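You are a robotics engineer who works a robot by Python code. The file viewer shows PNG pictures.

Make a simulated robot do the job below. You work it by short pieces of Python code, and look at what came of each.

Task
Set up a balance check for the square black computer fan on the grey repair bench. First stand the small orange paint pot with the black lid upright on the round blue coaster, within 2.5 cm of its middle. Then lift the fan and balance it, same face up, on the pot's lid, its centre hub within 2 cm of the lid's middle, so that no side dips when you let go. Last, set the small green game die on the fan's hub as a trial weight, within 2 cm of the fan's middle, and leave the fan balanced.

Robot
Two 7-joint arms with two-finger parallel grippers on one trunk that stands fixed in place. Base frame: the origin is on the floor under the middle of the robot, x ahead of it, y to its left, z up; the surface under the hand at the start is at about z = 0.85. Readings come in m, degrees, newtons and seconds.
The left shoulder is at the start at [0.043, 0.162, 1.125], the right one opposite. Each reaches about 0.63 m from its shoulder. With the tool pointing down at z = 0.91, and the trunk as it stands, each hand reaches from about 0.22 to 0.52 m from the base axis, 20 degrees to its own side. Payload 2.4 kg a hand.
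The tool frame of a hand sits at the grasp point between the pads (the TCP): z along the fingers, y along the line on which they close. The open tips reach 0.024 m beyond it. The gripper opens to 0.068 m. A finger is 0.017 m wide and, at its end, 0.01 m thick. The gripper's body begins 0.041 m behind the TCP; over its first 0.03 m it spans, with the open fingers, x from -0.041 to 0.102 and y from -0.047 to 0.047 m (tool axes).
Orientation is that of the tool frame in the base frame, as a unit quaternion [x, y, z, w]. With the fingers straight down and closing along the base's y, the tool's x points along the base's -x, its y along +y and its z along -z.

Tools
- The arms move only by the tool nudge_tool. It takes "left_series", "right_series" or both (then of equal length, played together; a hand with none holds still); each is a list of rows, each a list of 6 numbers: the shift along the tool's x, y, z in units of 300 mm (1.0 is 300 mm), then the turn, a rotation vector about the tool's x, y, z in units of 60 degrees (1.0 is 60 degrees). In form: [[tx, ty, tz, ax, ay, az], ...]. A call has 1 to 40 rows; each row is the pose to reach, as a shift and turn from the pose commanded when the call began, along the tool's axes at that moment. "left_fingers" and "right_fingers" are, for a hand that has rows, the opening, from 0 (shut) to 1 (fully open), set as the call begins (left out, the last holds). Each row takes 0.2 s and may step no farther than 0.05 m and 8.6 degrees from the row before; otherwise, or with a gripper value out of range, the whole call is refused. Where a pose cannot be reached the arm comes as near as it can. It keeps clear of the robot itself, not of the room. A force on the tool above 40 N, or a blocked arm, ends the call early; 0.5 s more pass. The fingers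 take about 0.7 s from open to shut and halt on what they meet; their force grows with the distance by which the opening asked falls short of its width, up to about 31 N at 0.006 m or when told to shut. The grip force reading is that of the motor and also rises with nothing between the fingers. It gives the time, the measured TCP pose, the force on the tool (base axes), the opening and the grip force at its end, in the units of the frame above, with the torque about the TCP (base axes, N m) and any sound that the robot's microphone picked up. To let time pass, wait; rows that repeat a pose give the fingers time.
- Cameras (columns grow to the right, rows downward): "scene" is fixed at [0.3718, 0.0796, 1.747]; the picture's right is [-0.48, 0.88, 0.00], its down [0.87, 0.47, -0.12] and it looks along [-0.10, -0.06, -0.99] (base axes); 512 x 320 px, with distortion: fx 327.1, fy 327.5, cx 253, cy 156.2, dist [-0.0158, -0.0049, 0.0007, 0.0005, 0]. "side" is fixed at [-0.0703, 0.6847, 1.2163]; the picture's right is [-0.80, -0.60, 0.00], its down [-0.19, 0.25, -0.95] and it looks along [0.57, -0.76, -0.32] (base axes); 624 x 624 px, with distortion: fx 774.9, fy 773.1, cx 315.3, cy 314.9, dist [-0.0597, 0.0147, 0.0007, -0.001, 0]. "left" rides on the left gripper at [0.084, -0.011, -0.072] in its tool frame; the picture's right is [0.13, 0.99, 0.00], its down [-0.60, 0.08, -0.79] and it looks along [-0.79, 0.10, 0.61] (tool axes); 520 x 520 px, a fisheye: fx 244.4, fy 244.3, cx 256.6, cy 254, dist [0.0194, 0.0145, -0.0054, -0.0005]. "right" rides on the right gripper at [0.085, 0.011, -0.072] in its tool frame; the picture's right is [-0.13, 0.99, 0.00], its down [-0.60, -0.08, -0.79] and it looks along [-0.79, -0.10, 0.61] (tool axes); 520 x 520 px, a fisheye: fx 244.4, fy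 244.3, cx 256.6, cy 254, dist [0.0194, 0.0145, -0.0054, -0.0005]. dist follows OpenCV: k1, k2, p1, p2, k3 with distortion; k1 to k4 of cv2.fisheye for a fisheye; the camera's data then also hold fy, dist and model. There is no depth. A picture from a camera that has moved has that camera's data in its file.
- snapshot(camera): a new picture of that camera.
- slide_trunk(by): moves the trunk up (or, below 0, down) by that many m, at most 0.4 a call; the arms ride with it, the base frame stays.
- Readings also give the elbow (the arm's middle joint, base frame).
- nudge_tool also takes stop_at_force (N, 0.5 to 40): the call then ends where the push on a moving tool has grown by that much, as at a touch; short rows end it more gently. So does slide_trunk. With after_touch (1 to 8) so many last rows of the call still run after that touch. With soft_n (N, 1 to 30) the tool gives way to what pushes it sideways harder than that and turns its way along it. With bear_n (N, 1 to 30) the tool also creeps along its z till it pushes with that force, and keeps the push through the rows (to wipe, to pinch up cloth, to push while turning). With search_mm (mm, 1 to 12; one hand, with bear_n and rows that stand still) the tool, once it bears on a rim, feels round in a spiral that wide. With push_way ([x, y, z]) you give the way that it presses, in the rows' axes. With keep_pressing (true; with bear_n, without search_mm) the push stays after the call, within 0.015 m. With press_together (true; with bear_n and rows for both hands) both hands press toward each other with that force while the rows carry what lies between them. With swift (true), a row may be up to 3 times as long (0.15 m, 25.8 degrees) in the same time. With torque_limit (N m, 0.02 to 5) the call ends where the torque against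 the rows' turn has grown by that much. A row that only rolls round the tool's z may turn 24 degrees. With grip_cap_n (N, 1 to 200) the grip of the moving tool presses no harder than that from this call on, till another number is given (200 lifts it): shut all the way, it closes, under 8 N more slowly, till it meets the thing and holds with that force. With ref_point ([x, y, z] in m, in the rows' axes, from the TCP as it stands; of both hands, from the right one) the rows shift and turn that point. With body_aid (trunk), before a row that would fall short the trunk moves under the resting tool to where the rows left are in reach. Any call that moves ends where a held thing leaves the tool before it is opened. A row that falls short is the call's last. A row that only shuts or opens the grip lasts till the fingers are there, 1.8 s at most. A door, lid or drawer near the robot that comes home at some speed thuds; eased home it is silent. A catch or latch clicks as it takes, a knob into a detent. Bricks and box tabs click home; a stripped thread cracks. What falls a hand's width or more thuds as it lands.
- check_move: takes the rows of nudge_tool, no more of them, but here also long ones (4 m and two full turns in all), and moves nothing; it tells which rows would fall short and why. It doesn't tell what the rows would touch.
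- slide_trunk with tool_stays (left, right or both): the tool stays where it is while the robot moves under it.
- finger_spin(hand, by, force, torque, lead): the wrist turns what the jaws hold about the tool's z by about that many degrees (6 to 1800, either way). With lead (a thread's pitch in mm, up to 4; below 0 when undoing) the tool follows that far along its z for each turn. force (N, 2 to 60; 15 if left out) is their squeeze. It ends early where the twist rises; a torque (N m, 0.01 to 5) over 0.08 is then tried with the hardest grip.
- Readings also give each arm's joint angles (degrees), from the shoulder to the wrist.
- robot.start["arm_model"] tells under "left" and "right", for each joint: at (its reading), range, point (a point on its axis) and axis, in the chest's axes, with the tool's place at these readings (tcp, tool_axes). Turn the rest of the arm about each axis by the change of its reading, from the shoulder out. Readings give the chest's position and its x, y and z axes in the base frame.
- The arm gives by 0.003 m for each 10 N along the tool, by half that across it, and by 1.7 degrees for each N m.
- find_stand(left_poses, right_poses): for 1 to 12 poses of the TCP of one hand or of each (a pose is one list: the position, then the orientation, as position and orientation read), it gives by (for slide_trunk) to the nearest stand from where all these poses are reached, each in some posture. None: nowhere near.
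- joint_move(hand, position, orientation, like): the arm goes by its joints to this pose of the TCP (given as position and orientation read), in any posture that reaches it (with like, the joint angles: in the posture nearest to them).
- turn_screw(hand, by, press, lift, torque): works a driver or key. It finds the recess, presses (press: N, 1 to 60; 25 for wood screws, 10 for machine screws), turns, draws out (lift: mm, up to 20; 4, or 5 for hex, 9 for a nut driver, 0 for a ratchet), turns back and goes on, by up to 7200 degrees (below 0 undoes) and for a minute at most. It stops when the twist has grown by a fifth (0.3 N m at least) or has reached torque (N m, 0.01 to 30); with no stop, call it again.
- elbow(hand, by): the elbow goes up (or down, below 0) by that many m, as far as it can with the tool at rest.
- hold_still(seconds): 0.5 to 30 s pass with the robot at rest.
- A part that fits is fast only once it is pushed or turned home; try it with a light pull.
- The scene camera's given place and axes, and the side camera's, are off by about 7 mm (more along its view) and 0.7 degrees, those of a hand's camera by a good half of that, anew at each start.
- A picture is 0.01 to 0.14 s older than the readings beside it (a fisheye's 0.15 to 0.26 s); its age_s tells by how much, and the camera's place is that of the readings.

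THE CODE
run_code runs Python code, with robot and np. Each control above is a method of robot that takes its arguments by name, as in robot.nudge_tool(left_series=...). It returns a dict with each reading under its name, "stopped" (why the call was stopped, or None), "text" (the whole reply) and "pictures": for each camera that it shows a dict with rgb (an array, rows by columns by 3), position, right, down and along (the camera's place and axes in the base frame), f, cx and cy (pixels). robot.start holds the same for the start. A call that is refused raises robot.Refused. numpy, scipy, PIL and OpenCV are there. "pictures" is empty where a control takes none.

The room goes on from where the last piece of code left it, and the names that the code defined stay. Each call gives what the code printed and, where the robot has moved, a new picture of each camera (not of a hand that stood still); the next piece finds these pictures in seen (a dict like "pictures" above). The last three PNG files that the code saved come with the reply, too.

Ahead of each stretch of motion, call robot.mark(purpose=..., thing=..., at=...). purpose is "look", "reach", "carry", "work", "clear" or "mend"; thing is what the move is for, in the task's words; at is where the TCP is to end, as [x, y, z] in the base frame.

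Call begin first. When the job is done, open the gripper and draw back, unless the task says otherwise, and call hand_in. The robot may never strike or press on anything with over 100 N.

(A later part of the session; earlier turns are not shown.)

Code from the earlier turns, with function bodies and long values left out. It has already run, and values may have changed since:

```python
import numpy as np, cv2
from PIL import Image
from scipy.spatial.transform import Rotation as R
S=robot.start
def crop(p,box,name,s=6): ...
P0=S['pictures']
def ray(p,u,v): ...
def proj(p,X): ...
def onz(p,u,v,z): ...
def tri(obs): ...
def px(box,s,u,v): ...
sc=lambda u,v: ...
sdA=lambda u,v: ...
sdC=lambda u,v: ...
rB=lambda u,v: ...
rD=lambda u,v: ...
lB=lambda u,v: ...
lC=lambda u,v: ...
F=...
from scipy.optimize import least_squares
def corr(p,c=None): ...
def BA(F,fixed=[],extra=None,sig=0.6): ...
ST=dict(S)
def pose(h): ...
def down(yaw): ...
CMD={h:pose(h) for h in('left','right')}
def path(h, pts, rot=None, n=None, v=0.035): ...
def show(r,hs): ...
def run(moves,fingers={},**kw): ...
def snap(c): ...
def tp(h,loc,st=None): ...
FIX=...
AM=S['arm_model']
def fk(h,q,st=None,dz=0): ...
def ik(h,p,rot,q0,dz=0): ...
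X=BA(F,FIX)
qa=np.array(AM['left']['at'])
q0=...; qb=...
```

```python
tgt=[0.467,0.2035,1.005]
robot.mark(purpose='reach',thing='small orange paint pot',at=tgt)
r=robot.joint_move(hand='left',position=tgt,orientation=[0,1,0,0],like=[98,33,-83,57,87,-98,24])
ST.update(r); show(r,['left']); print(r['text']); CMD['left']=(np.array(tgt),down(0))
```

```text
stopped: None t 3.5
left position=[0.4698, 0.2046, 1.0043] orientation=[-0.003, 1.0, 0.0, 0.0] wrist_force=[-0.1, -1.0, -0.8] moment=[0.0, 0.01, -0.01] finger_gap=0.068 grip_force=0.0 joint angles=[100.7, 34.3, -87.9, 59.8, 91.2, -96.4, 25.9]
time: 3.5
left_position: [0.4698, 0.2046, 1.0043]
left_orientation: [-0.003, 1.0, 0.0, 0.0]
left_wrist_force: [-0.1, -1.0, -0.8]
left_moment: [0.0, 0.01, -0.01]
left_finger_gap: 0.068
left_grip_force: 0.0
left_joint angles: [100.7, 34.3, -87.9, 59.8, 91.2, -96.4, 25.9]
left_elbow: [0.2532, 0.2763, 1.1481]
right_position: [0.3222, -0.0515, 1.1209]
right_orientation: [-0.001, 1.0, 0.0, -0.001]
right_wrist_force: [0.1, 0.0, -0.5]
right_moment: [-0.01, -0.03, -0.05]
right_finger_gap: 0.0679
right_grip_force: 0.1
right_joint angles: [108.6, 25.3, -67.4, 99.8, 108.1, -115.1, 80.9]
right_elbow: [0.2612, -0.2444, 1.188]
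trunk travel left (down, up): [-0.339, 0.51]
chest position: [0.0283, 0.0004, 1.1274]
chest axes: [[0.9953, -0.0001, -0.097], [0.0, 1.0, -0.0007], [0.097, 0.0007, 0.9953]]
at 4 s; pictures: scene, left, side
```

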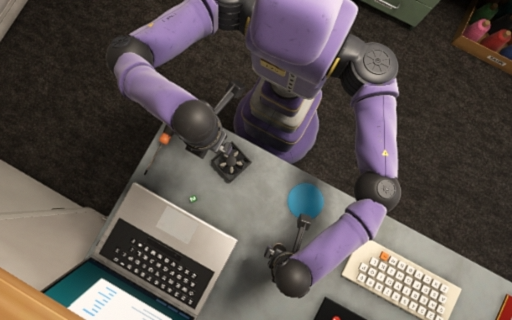

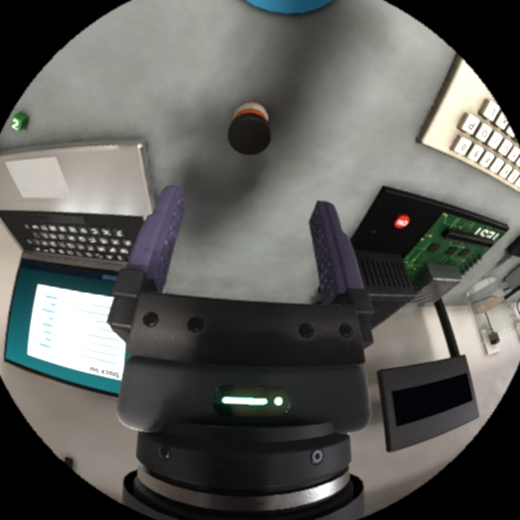

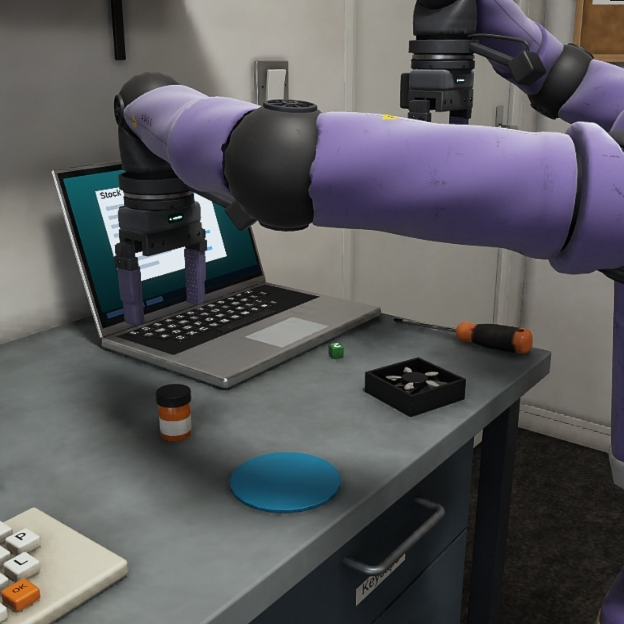

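```python
r=robot.snapshot(camera='left'); print(r['text'])
L1=r['pictures']['left'];L1['name']='left'; D1=snap('side'); ST1=dict(ST)
print(L1['position'],seen['left']['position'],tp('left',[.084,-.011,-.072]))
crop(L1,(210,85,290,165),'a.png',10)
crop(D1,(105,240,225,340),'b.png',8)
crop(L1,(130,170,370,260),'c.png',5)
print(proj(corr(L1),X['lid']),proj(corr(L1),X['die']))
for s in(-1,1):
  for sx in(-1,1): print(s,sx,proj(corr(L1),tp('left',[sx*.0085,s*.034,.024])),proj(L1,tp('left',[sx*.0085,s*.034,.024])),proj(corr(D1),tp('left',[sx*.0085,s*.034,.024])))
```

```text
taken
[0.3851 0.1941 1.0759] [0.3851 0.1941 1.0759] [0.3859 0.1931 1.0763]
[[249.2806 133.0463]] [[ 13.0004 122.8247]]
-1 -1 [[182.8229 208.5576]] [[190.8645 214.6059]] [[185.798  301.8824]]
-1 1 [[180.2586 183.6862]] [[188.818  190.0596]] [[198.0032 304.9698]]
1 -1 [[304.3246 219.6464]] [[312.1908 225.6649]] [[132.9205 319.7712]]
1 1 [[313.0535 196.7503]] [[321.5203 203.3662]] [[145.2434 323.3273]]
at 4 s; pictures: a.png, b.png, c.png
```

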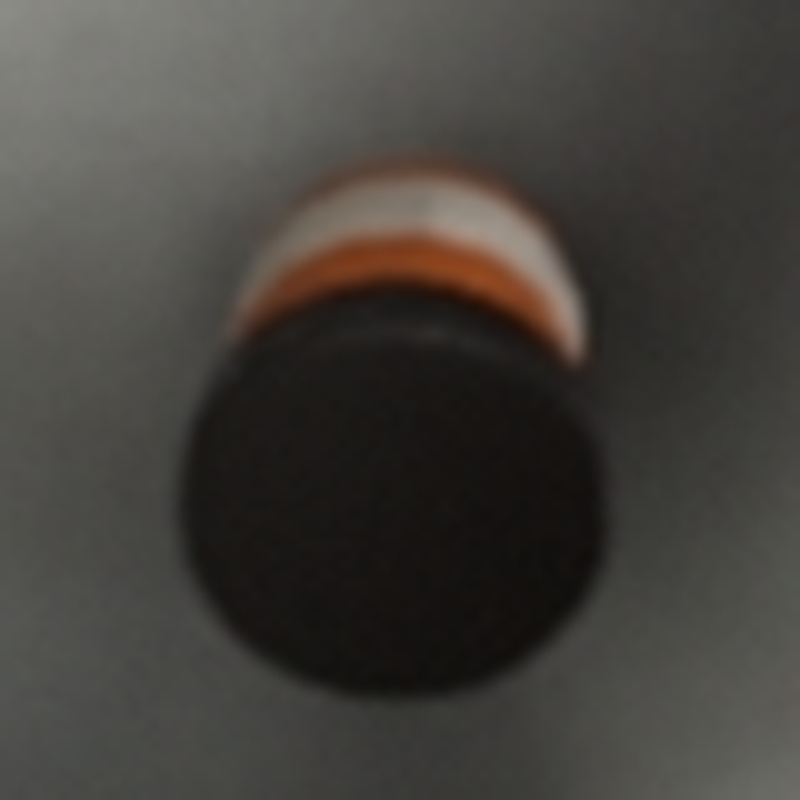

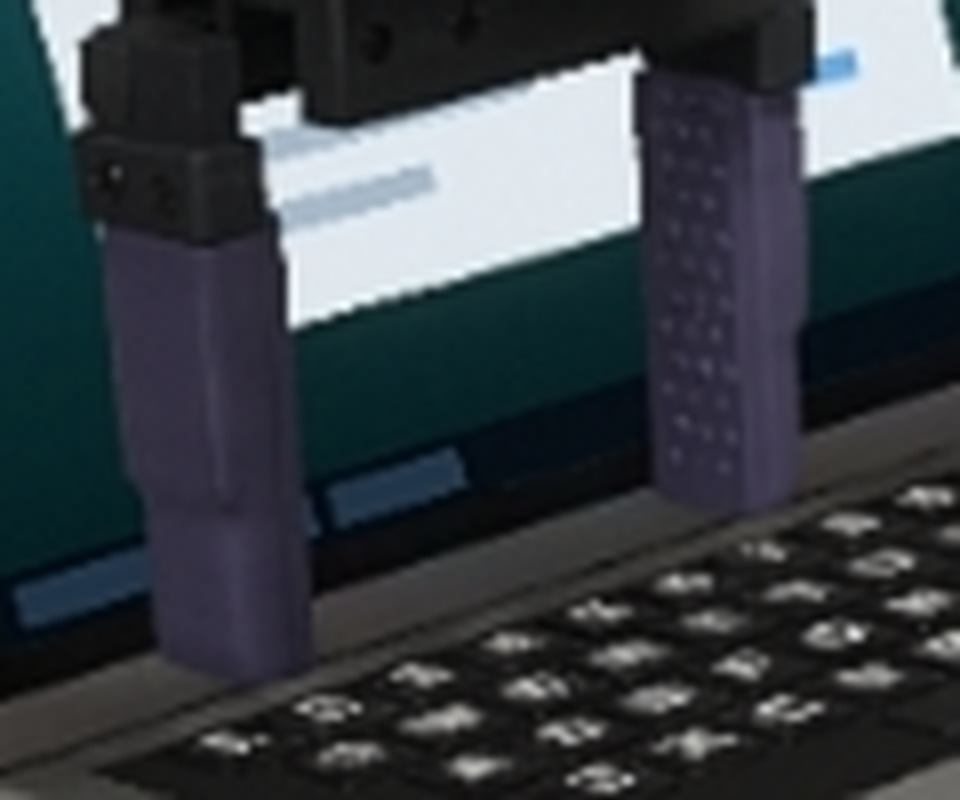

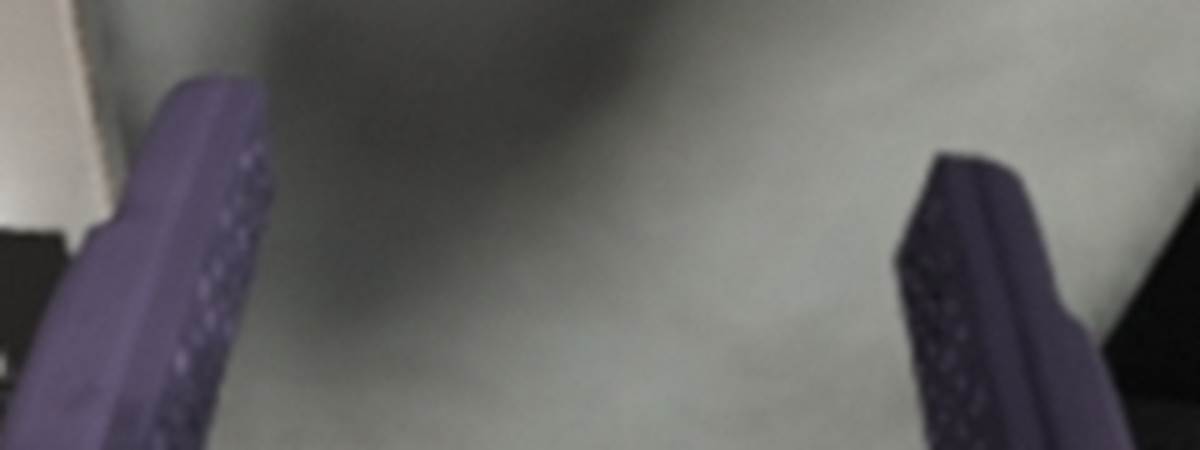

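```python
ob=lambda p,box,s,u,v:(p,)+px(box,s,u,v)
F['lid'].append(ob(L1,(210,85),10,394,515))
def camtool(p,h,loc):
    # tool-frame point placed by the picture's own camera pose
    p0=P0[h]; M0=np.array([p0['right'],p0['down'],p0['along']]); M=np.array([p['right'],p['down'],p['along']])
    return p['position']+M.T@(M0@(tp(h,loc,S)-p0['position']))
for loc,uv in[([-.0085,-.034,.024],(274,195)),([.0085,-.034,.024],(262,80)),([-.0085,.034,.024],(895,262)),([.0085,.034,.024],(938,152))]:
    FIX.append((camtool(L1,'left',loc),ob(L1,(130,170),5,*uv),1.2))
FIX+=[(tp('left',[-.0085,-.034,.024]),ob(D1,(105,240),8,660,497),1.),(tp('left',[.0085,-.034,.024]),ob(D1,(105,240),8,748,518),1.)]
F['c_farL']=F['c_farL'][1:]
X=BA(F,FIX)
for Xf,(p,u,v),s in FIX: print(p['name'],proj(corr(p),Xf)[0]-[u,v])
z=X['lid'][2]
print('lid dia',np.linalg.norm(onz(corr(L1),*px((210,85),10,180,505),z)-onz(corr(L1),*px((210,85),10,608,525),z)))
# bench height from the fan's near bottom corner and the pot's base
def zat(o,xy):
    c,d=ray(corr(o[0]),o[1],o[2]); t=(np.array(xy[:2])-c[:2])@d[:2]/(d[:2]@d[:2]); return c+t*d
print(zat(sdA(546,582),X['c_nearL']),zat(sdA(271,432),X['c_farL']),zat(sdA(868,474),X['c_nearR']))
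dd=X['lid'][:2]-P0['side']['position'][:2]; dd/=np.linalg.norm(dd)
print(zat(sdC(182,356),X['lid'][:2]-dd*0.0145))
```

```text
hub [ 0.3238 -0.019   0.8733] [0.001  0.0014 0.0013] [0.4, 0.2, 0.1, 0.3]
die [ 0.4623 -0.0629  0.8666] [0.0015 0.0017 0.0016] [0.5, 0.3, 0.2, 0.3]
lid [0.4704 0.2038 0.8971] [0.0009 0.0006 0.0012] [0.5, 0.2, 0.4, 0.9, 0.7]
coaster [0.3213 0.211  0.8532] [0.0009 0.0009 0.0013] [0.4, 0.4, 0.2, 0.6]
c_nearL [0.2986 0.0313 0.875 ] [0.0009 0.0012 0.0013] [0.5, 0.3, 0.3, 0.7]
c_farL [0.3735 0.0053 0.8751] [0.0011 0.0013 0.0014] [0.3, 0.4, 0.2]
c_farR [ 0.3487 -0.069   0.8751] [0.0011 0.0016 0.0015] [0.5, 0.2, 0.3, 0.3]
c_nearR [ 0.2727 -0.0434  0.8755] [0.001  0.0015 0.0014] [0.7, 0.3, 0.6]
d1 [ 0.3437 -0.0066  0.8721] [0.001  0.0014 0.0013] [0.0, 0.4, 0.2, 0.3]
d2 [0.3175 0.0042 0.8725] [0.001  0.0013 0.0013] [0.2, 0.4, 0.3, 0.4]
d3 [ 0.2999 -0.0168  0.8723] [0.001  0.0014 0.0013] [0.1, 0.2, 0.2, 0.4]
d4 [ 0.3146 -0.0408  0.8724] [0.001  0.0015 0.0014] [0.2, 0.0, 0.2]
d5 [ 0.3418 -0.0342  0.8725] [0.001  0.0015 0.0014] [0.3, 0.1, 0.1, 0.2]
{'scene': array([-0.0007,  0.0003, -0.0111, -0.0011, -0.0024,  0.0052]), 'side': array([ 0.0022,  0.0008,  0.006 , -0.0025, -0.0015,  0.0042]), 'left': array([ 0.0041,  0.0017,  0.0016, -0.0031,  0.0029, -0.0045]), 'right': array([-0.0014, -0.0015,  0.0085,  0.0004, -0.0033,  0.0015])}
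side [-0.6405 -0.3766]
side [ 0.4249 -0.1567]
side [-0.2843 -0.1491]
side [0.6261 0.246 ]
left [0.6778 1.7921]
left [ 0.634  -0.2349]
left [-0.8235 -0.0686]
left [-0.2856 -0.9626]
side [-0.4297  0.0064]
side [0.7321 0.4425]
lid dia 0.03327896210907342
[0.2981 0.031  0.8513] [0.3733 0.0052 0.8506] [ 0.273  -0.0432  0.8513]
[0.4599 0.2138 0.8491]
at 4 s; pictures: none, as the robot has not moved
```

```python
CMD['left']=(np.array([0.4690,0.2043,1.0045]),down(0))
tgt=[0.4704,0.2038,0.888]
m=path('left',[tgt],down(0),n=7)
print(robot.check_move(left_series=m[0])['text'])
robot.mark(purpose='reach',thing='small orange paint pot',at=tgt)
r=run({'left':m},{'left':0.8})
```

```text
every row is in reach
stopped: None t 6.1
left position=[0.4676, 0.2026, 0.8897] orientation=[0.001, 1.0, 0.0, -0.001] wrist_force=[0.2, -0.3, 0.3] moment=[0.02, -0.04, -0.01] finger_gap=0.0539 grip_force=0.0 joint angles=[85.6, 33.2, -88.8, 58.1, 85.2, -82.1, 25.0]
at 6 s; pictures: scene, left, side
```

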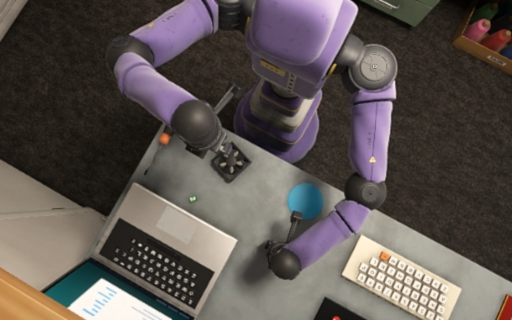

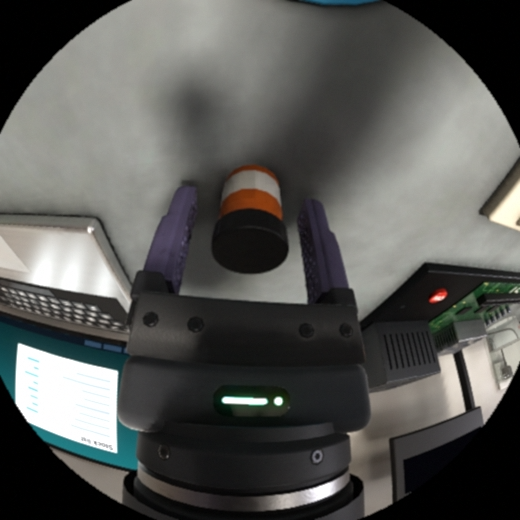

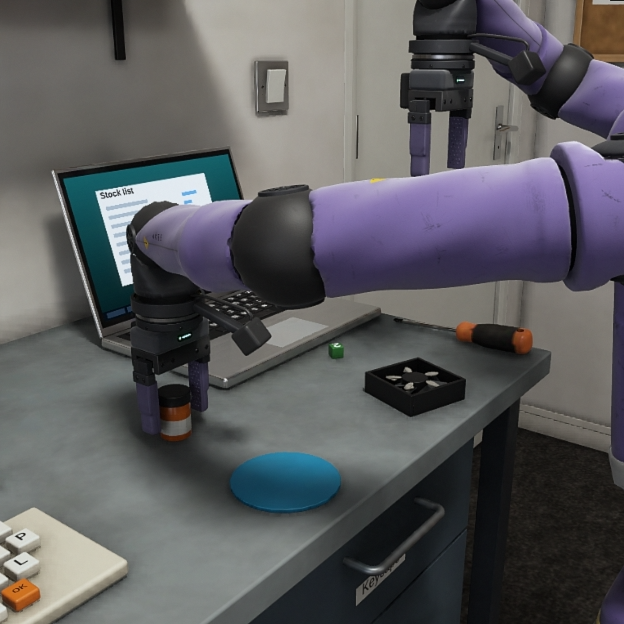

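```python
CMD['left']=(np.array([0.4684,0.2030,0.8885]),down(0))
L2=snap('left')
from PIL import ImageDraw
def circ(c,r,n=48):
    t=np.linspace(0,2*np.pi,n); return np.array(c)+np.c_[r*np.cos(t),r*np.sin(t),0*t]
def over(p,box,name,s,curves=[],gamma=1):
    a=(255*(p['rgb']/255.)**gamma).astype(np.uint8)
    im=Image.fromarray(a).crop(box); im=im.resize((im.width*s,im.height*s),Image.LANCZOS); d=ImageDraw.Draw(im)
    for c in curves:
        for u,v in (proj(corr(p),c)+0.5-np.array(box[:2]))*s: d.ellipse([u-1.5,v-1.5,u+1.5,v+1.5],fill=(255,0,0))
    im.save(name)
l=X['lid']
over(L2,(170,150,340,290),'a.png',6,[circ(l,.0166),circ([l[0],l[1],.85],.0155),[l]],0.6)
```

```text
at 6 s; pictures: a.png
```

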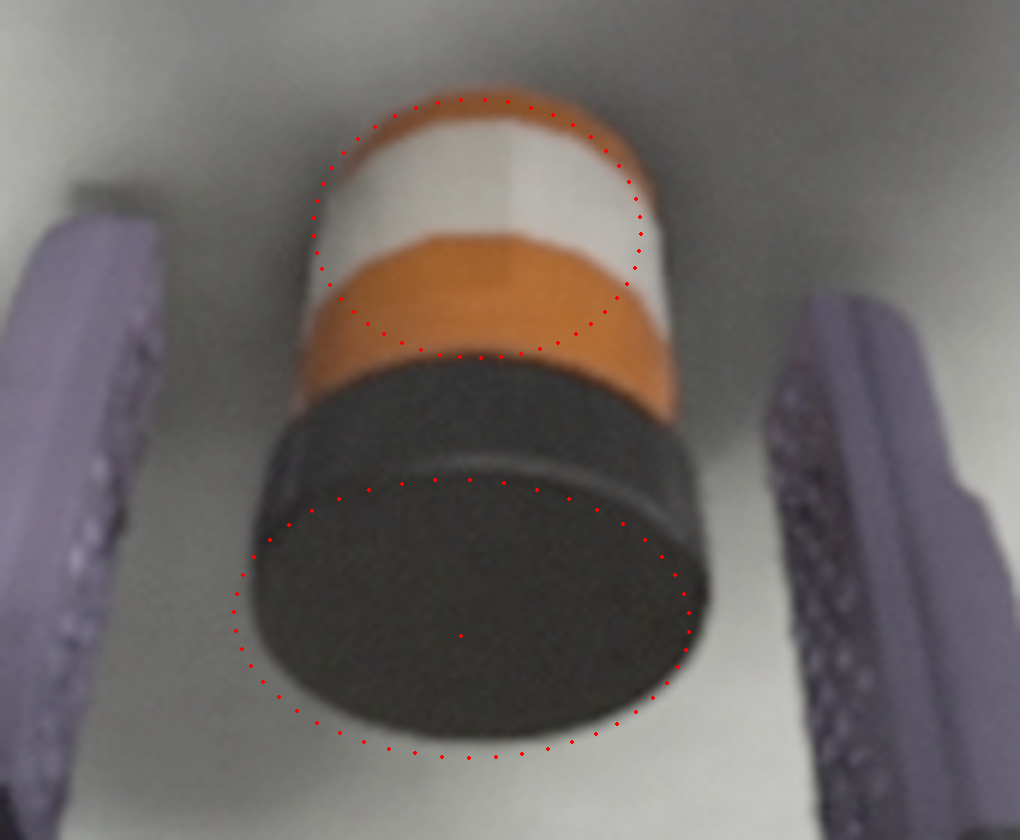

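```python
F['lid'].append(ob(L2,(170,150),6,479,617))
tgt=CMD['left'][0]+[0.001,0.002,0]
robot.mark(purpose='reach',thing='small orange paint pot',at=list(tgt))
m=path('left',[tgt],n=2)
r=run({'left':m},{'left':0},grip_cap_n=15)
```

```text
stopped: None t 7.1
left position=[0.4697, 0.2051, 0.8898] orientation=[0.001, 1.0, 0.0, 0.0] wrist_force=[-0.8, -0.2, 0.5] moment=[-0.04, -0.01, 0.0] finger_gap=0.0345 grip_force=1.2 joint angles=[85.6, 33.3, -88.7, 57.7, 85.1, -81.9, 24.4]
at 7 s; pictures: scene, left, side
```

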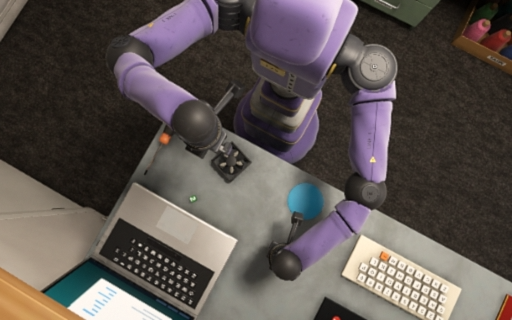

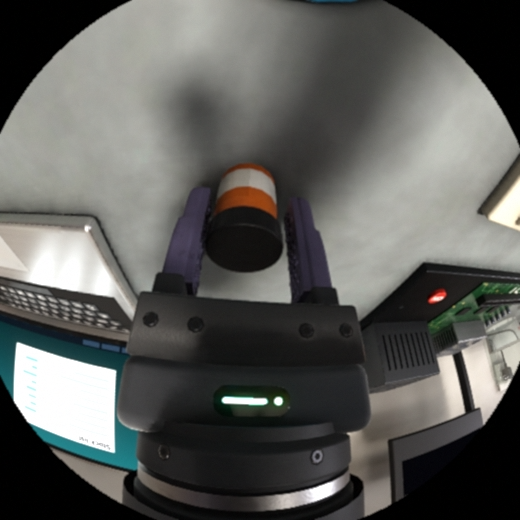

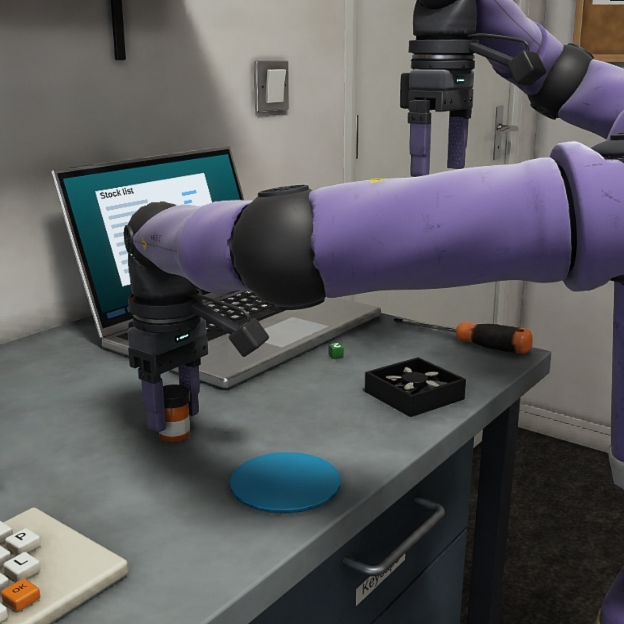

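```python
X=BA(F,FIX)
c=X['coaster']; p0=CMD['left'][0]
tgt=[c[0],c[1],p0[2]+0.004+0.008]
m=path('left',[p0+[0,0,0.06],[c[0],c[1],p0[2]+0.07],tgt],n=11)
print(robot.check_move(left_series=m[0])['text'])
robot.mark(purpose='carry',thing='small orange paint pot',at=tgt)
r=run({'left':m})
```

```text
hub [ 0.323  -0.0185  0.873 ] [0.0009 0.0012 0.0013] [0.4, 0.2, 0.1, 0.3]
die [ 0.4618 -0.0624  0.866 ] [0.0015 0.0015 0.0015] [0.4, 0.3, 0.3, 0.3]
lid [0.4699 0.2046 0.8962] [0.001  0.0004 0.0009] [0.6, 0.3, 0.5, 0.9, 1.4, 0.6]
coaster [0.3204 0.2116 0.8528] [0.0009 0.0008 0.0012] [0.4, 0.4, 0.2, 0.7]
c_nearL [0.2978 0.0318 0.8748] [0.0009 0.0011 0.0012] [0.5, 0.2, 0.3, 0.7]
c_farL [0.3728 0.0058 0.8747] [0.0011 0.0012 0.0013] [0.3, 0.4, 0.2]
c_farR [ 0.348  -0.0685  0.8747] [0.0011 0.0015 0.0014] [0.5, 0.2, 0.3, 0.4]
c_nearR [ 0.2719 -0.0429  0.8753] [0.001  0.0014 0.0014] [0.7, 0.3, 0.6]
d1 [ 0.343  -0.0061  0.8717] [0.001  0.0012 0.0013] [0.0, 0.4, 0.2, 0.3]
d2 [0.3167 0.0046 0.8722] [0.0009 0.0012 0.0013] [0.2, 0.4, 0.3, 0.4]
d3 [ 0.2991 -0.0163  0.8721] [0.0009 0.0012 0.0013] [0.1, 0.2, 0.2, 0.4]
d4 [ 0.3138 -0.0404  0.8721] [0.001  0.0014 0.0014] [0.2, 0.0, 0.3]
d5 [ 0.341  -0.0337  0.8721] [0.001  0.0013 0.0014] [0.3, 0.1, 0.1, 0.2]
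{'scene': array([-0.0005,  0.0002, -0.0115, -0.0007, -0.0018,  0.005 ]), 'side': array([ 0.0028,  0.0002,  0.004 , -0.0039, -0.0021,  0.003 ]), 'left': array([ 0.0036,  0.0022,  0.0006, -0.0014,  0.0062, -0.002 ]), 'right': array([-0.0011, -0.002 ,  0.0081,  0.001 , -0.0031,  0.0014])}
every row is in reach
stopped: None t 10.0
left position=[0.318, 0.2104, 0.9001] orientation=[0.002, 1.0, -0.001, -0.001] wrist_force=[0.1, -0.2, -1.5] moment=[0.03, 0.06, -0.03] finger_gap=0.034 grip_force=14.2 joint angles=[86.8, 65.8, -94.0, 118.5, 81.1, -81.2, 53.3]
at 10 s; pictures: scene, left, side
```

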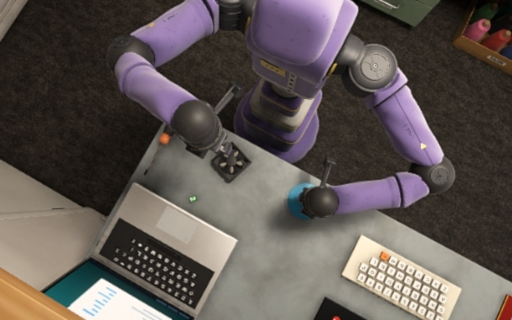

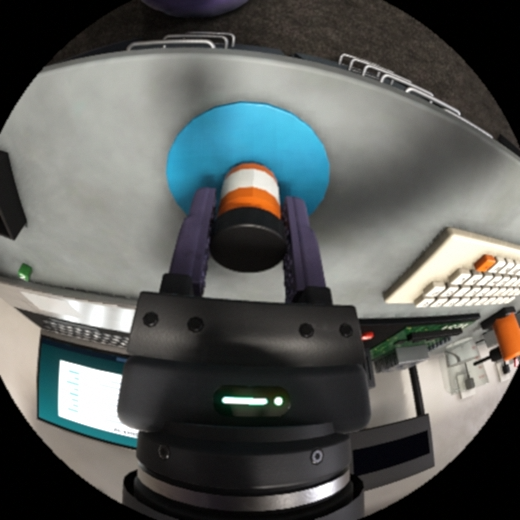

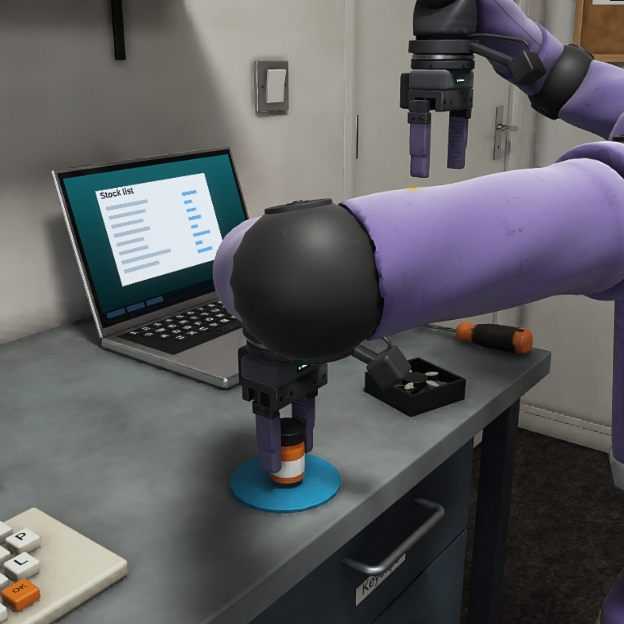

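```python
L3=snap('left')
p0=CMD['left'][0]; tgt=p0+[0.001,0,-0.0085]
robot.mark(purpose='carry',thing='small orange paint pot',at=list(tgt))
m=path('left',[tgt],n=6)
r=run({'left':m},stop_at_force=3); print(r['text'])
```

```text
stopped: stopped in row 6 (left hand): the force on the tool changed by as much as was asked; the commanded pose now lies on the row's line, as far along as the tool got t 12.0
left position=[0.32, 0.2126, 0.8929] orientation=[0.001, 1.0, -0.002, -0.001] wrist_force=[-0.9, 0.1, 0.0] moment=[0.01, -0.02, -0.01] finger_gap=0.034 grip_force=14.1 joint angles=[85.9, 65.5, -94.3, 117.4, 80.4, -80.2, 52.6]
time: 12.0
left_position: [0.32, 0.2126, 0.8929]
left_orientation: [0.001, 1.0, -0.002, -0.001]
left_wrist_force: [-0.9, 0.1, 0.0]
left_moment: [0.01, -0.02, -0.01]
left_finger_gap: 0.034
left_grip_force: 14.1
left_joint angles: [85.9, 65.5, -94.3, 117.4, 80.4, -80.2, 52.6]
left_elbow: [0.1637, 0.3691, 1.1028]
right_position: [0.3222, -0.0511, 1.121]
right_orientation: [-0.001, 1.0, 0.0, -0.001]
right_wrist_force: [-0.2, 0.5, -0.3]
right_moment: [0.07, -0.02, -0.01]
right_finger_gap: 0.0679
right_grip_force: 0.1
right_joint angles: [108.8, 25.2, -67.4, 99.3, 108.1, -115.2, 80.6]
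right_elbow: [0.2632, -0.2419, 1.1879]
left joints allow a turn about the tool's z of: [220.0, -120.0]
trunk travel left (down, up): [-0.339, 0.51]
chest position: [0.0295, 0.0006, 1.1252]
chest axes: [[0.9953, -0.0001, -0.0968], [0.0, 1.0, -0.0011], [0.0968, 0.0011, 0.9953]]
stopped in row 6 (left hand): the force on the tool changed by as much as was asked; the commanded pose now lies on the row's line, as far along as the tool got
at 12 s; pictures: scene, left, side
```

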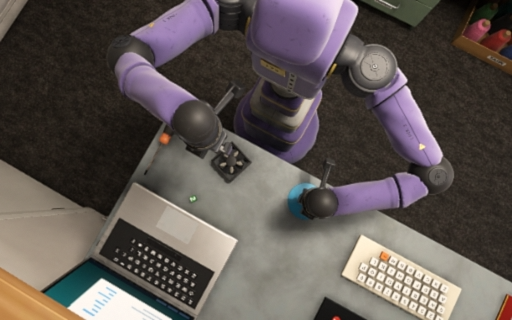

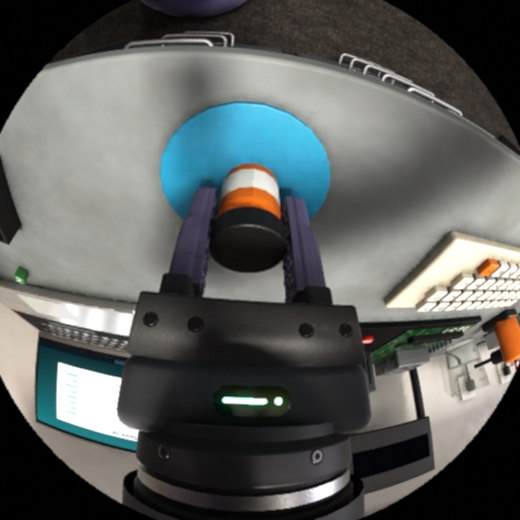

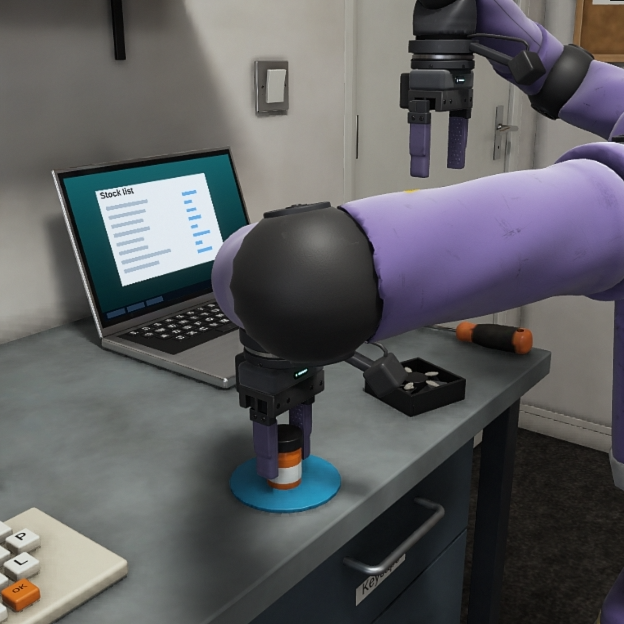

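```python
cs=np.array([X[k] for k in('c_nearL','c_farL','c_farR','c_nearR')]); FC=cs.mean(0)
ex=(cs[1]-cs[0]+cs[2]-cs[3])/2; ey=(cs[0]-cs[3]+cs[1]-cs[2])/2
print(FC,np.linalg.norm(ex),np.linalg.norm(ey),np.degrees(np.arctan2(ex[1],ex[0])),np.degrees(np.arctan2(ey[1],ey[0]))-90)
def avg(c,n=8):
    ps=[snap(c) for _ in range(n)]; p=dict(ps[0]); p['rgb']=np.mean([q['rgb'] for q in ps],0).round().astype(np.uint8); return p
def rect(p,c,yaw,z,name,half=0.05,N=800,gamma=0.55):
    g=(np.arange(N)+.5)/N*2*half-half
    U,V=np.meshgrid(g,g); Rz=R.from_euler('z',yaw,degrees=True)
    W=Rz.apply(np.c_[V.ravel(),U.ravel(),0*U.ravel()])+[c[0],c[1],z]   # right = fan +y, down = fan +x
    uv=proj(corr(p),W).reshape(N,N,2).astype(np.float32)
    im=cv2.remap(p['rgb'],uv[...,0],uv[...,1],cv2.INTER_CUBIC)
    im=Image.fromarray((255*(im/255.)**gamma).astype(np.uint8)); d=ImageDraw.Draw(im)
    for a in np.arange(-4,5)*.01:
        for b in np.arange(-4,5)*.01:
            u,v=(a+half)/2/half*N,(b+half)/2/half*N; d.ellipse([u-2,v-2,u+2,v+2],fill=(255,0,0))
    im.save(name)
R1=avg('right')
rect(R1,FC,-19,0.864,'a.png')
over(P0['side'],(355,350,475,425),'b.png',9,[],0.45)
def lean(yaw,a): return R.from_euler('z',yaw,degrees=True)*R.from_euler('y',-a,degrees=True)*R.from_quat([0,1,0,0])
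print(lean(-37,15).apply([0,0,1]))
ql=np.array(ST['left_joint angles'])
for a in(10,15,20): print(a,ik('left',[.458,-.059,.878],lean(-37,a),ql),ik('left',[.317,.214,.95],lean(-37,a),ql))
CMD['right']=(pose('right')[0],down(0))
mr=path('right',[[0.35,-0.25,1.05]],down(15),n=12)
print(robot.check_move(right_series=mr[0])['text'])
```

```text
[ 0.3226 -0.0185  0.8749] 0.07980412528638842 0.07868590514998328 -18.820875356839704 -18.775975556140466
[ 0.2067 -0.1558 -0.9659]
10 (array([ 84.,  -7., -92.,  42.,  81., -72.,  13.]), np.float64(0.1)) (array([ 92.,  74., -89., 125.,  86., -79.,  14.]), np.float64(0.0))
15 (array([ 84.,  -1., -93.,  53.,  78., -67.,  20.]), np.float64(0.0)) (array([ 91.,  78., -89., 127.,  84., -74.,  13.]), np.float64(0.0))
20 (array([ 84.,   3., -94.,  61.,  74., -62.,  25.]), np.float64(0.0)) (array([ 90.,  82., -89., 130.,  83., -68.,  12.]), np.float64(0.0))
every row is in reach
at 12 s; pictures: scene, side, a.png, b.png
```

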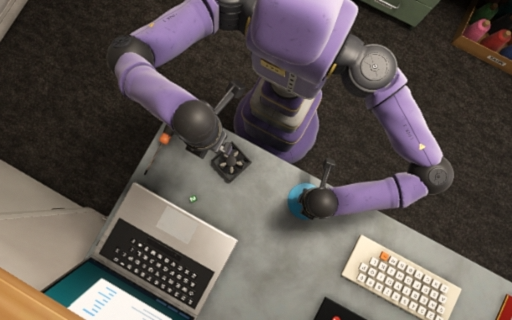

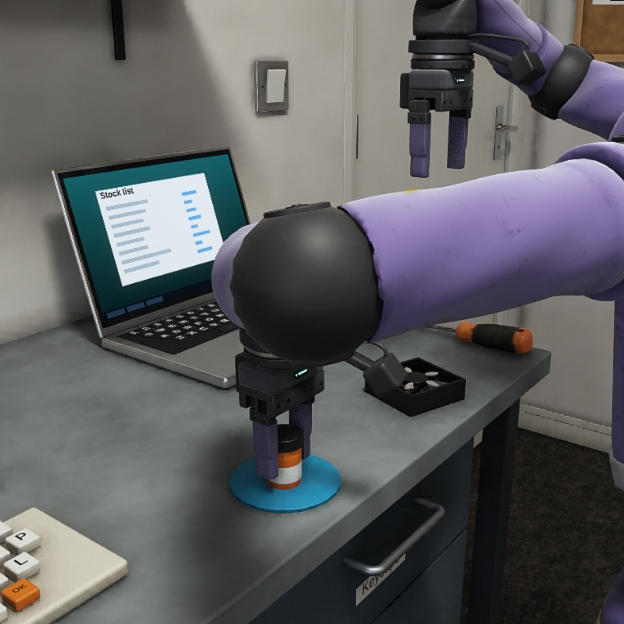

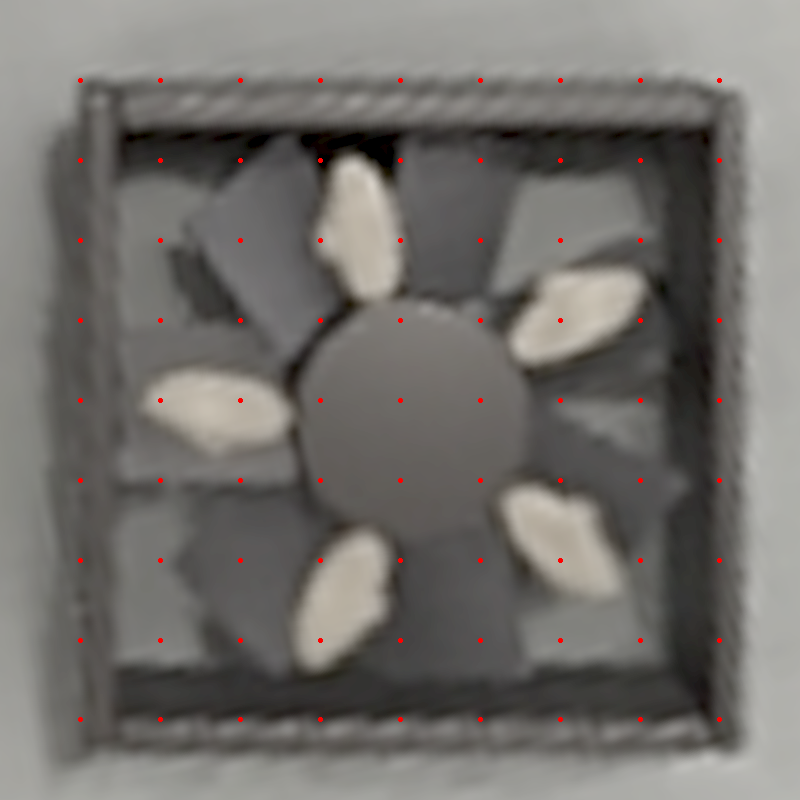

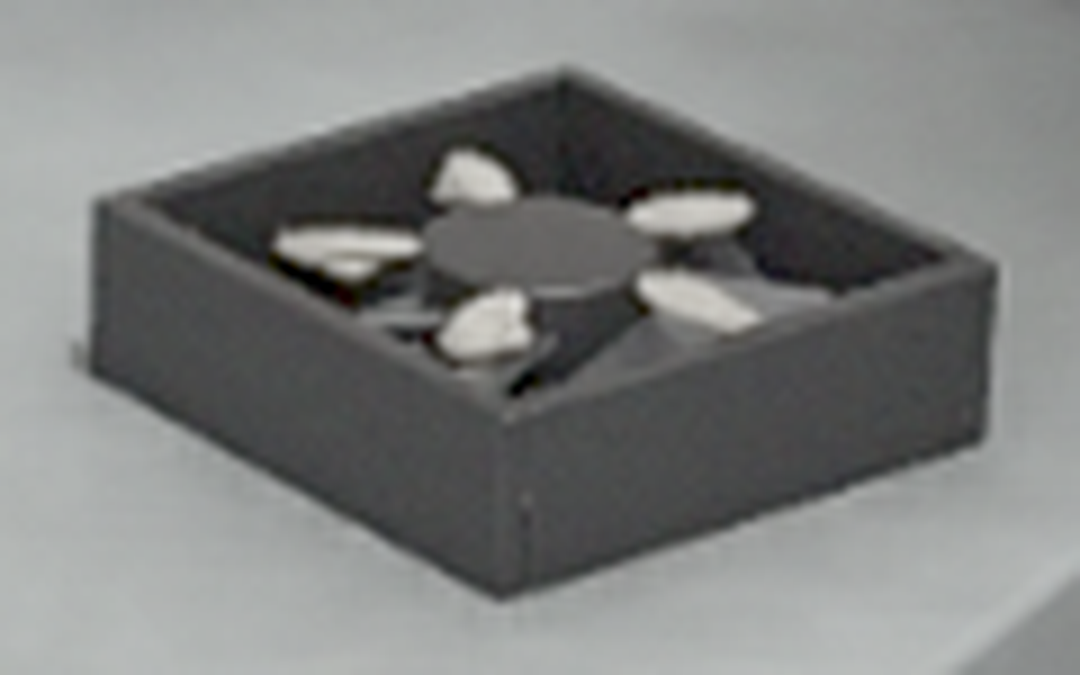

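```python
POT_TCP=pose('left')[0]; L4=snap('left')
p0=CMD['left'][0]; up=p0+[0,0,0.065]
m=path('left',[up],n=5); m=([[0.]*6]*2+m[0],m[1])
robot.mark(purpose='clear',thing='small orange paint pot',at=list(up))
mr=path('right',[[0.345,-0.245,1.06]],down(15),n=7)
r=run({'left':m,'right':mr},{'left':0.8})
L5=avg('left',4); D5=snap('side')
FYAW=-18.8; Rf=R.from_euler('z',FYAW,degrees=True)
W=FC+Rf.apply([0,0.038,0])
tgt=[W[0],W[1],0.935]
m=path('left',[up+[0,-0.03,0.03],[W[0],W[1]+0.01,0.99],tgt],down(FYAW),n=11)
print(robot.check_move(left_series=m[0])['text'])
robot.mark(purpose='reach',thing='square black computer fan',at=tgt)
r=run({'left':m},{'left':0.22})
```

```text
stopped: None t 14.5
left position=[0.3213, 0.213, 0.9562] orientation=[0.001, 1.0, -0.002, -0.002] wrist_force=[-0.4, 0.0, 0.1] moment=[-0.01, 0.01, 0.0] finger_gap=0.0548 grip_force=0.1 joint angles=[93.7, 66.6, -88.4, 119.2, 89.6, -90.3, 52.3]
right position=[0.3446, -0.2472, 1.0595] orientation=[-0.131, 0.991, -0.001, -0.003] wrist_force=[0.4, -0.6, -0.2] moment=[-0.02, 0.0, 0.0] finger_gap=0.0679 grip_force=0.1 joint angles=[112.1, 64.1, -86.8, 103.6, 101.6, -106.2, 26.3]
every row is in reach
stopped: None t 17.7
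left position=[0.336, 0.0157, 0.9365] orientation=[0.161, 0.987, -0.001, 0.0] wrist_force=[0.4, 0.4, -0.8] moment=[0.0, 0.04, 0.03] finger_gap=0.015 grip_force=0.1 joint angles=[90.5, 23.0, -90.3, 104.2, 85.1, -88.8, 62.7]
at 18 s; pictures: scene, right, left, side
```

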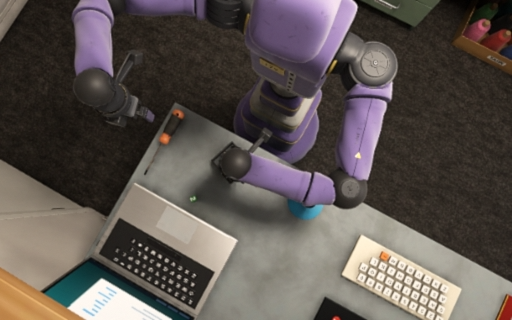

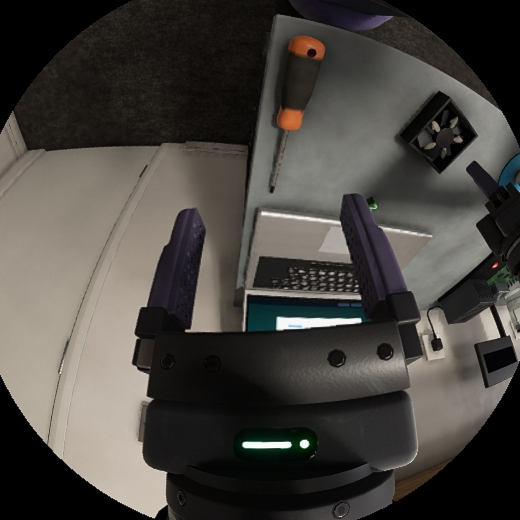

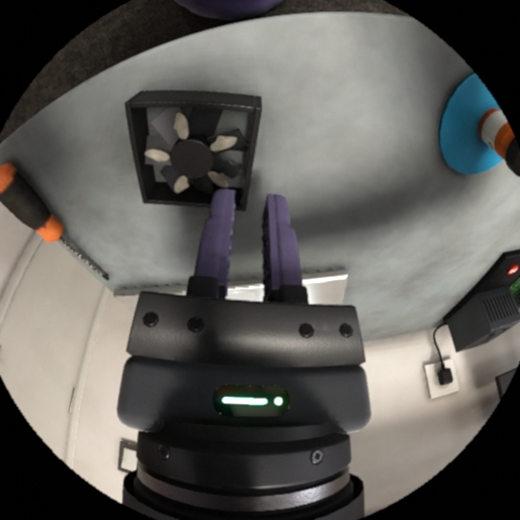

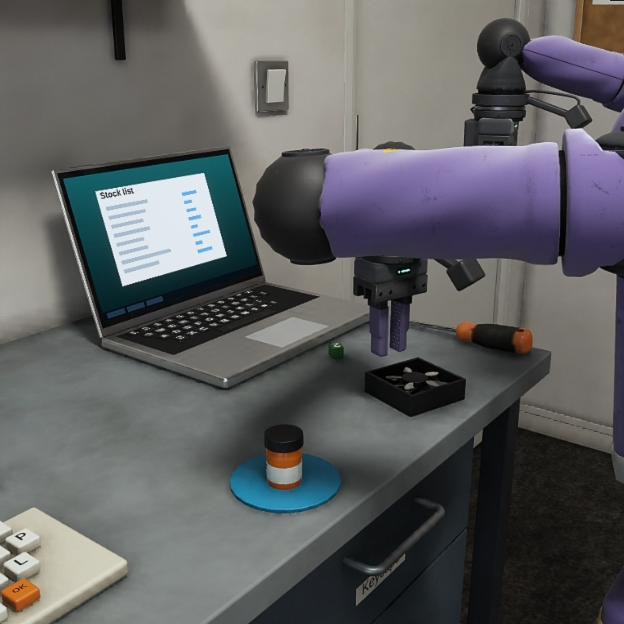

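```python
L6=avg('left',10); D6=avg('side',6); R6=avg('right',6); ST6=dict(ST)
def sq(c,yaw,h,z,n=12):
    t=np.linspace(-h,h,n); o=np.ones(n)*h
    P=np.r_[np.c_[t,o],np.c_[t,-o],np.c_[o,t],np.c_[-o,t]]
    return R.from_euler('z',yaw,degrees=True).apply(np.c_[P,np.zeros(len(P))])+[c[0],c[1],z]
over(L6,(115,80,295,220),'a.png',7,[sq(FC,FYAW,.04,.875),circ(X['hub'],.0144)],0.55)
rect(L6,FC,FYAW,0.864,'b.png')
PC=np.array([POT_TCP[0],POT_TCP[1],0.9])
over(L5,(170,70,330,215),'c.png',6,[circ(PC,.017),circ(X['coaster'],.05)],0.6)
```

```text
at 18 s; pictures: a.png, b.png, c.png
```

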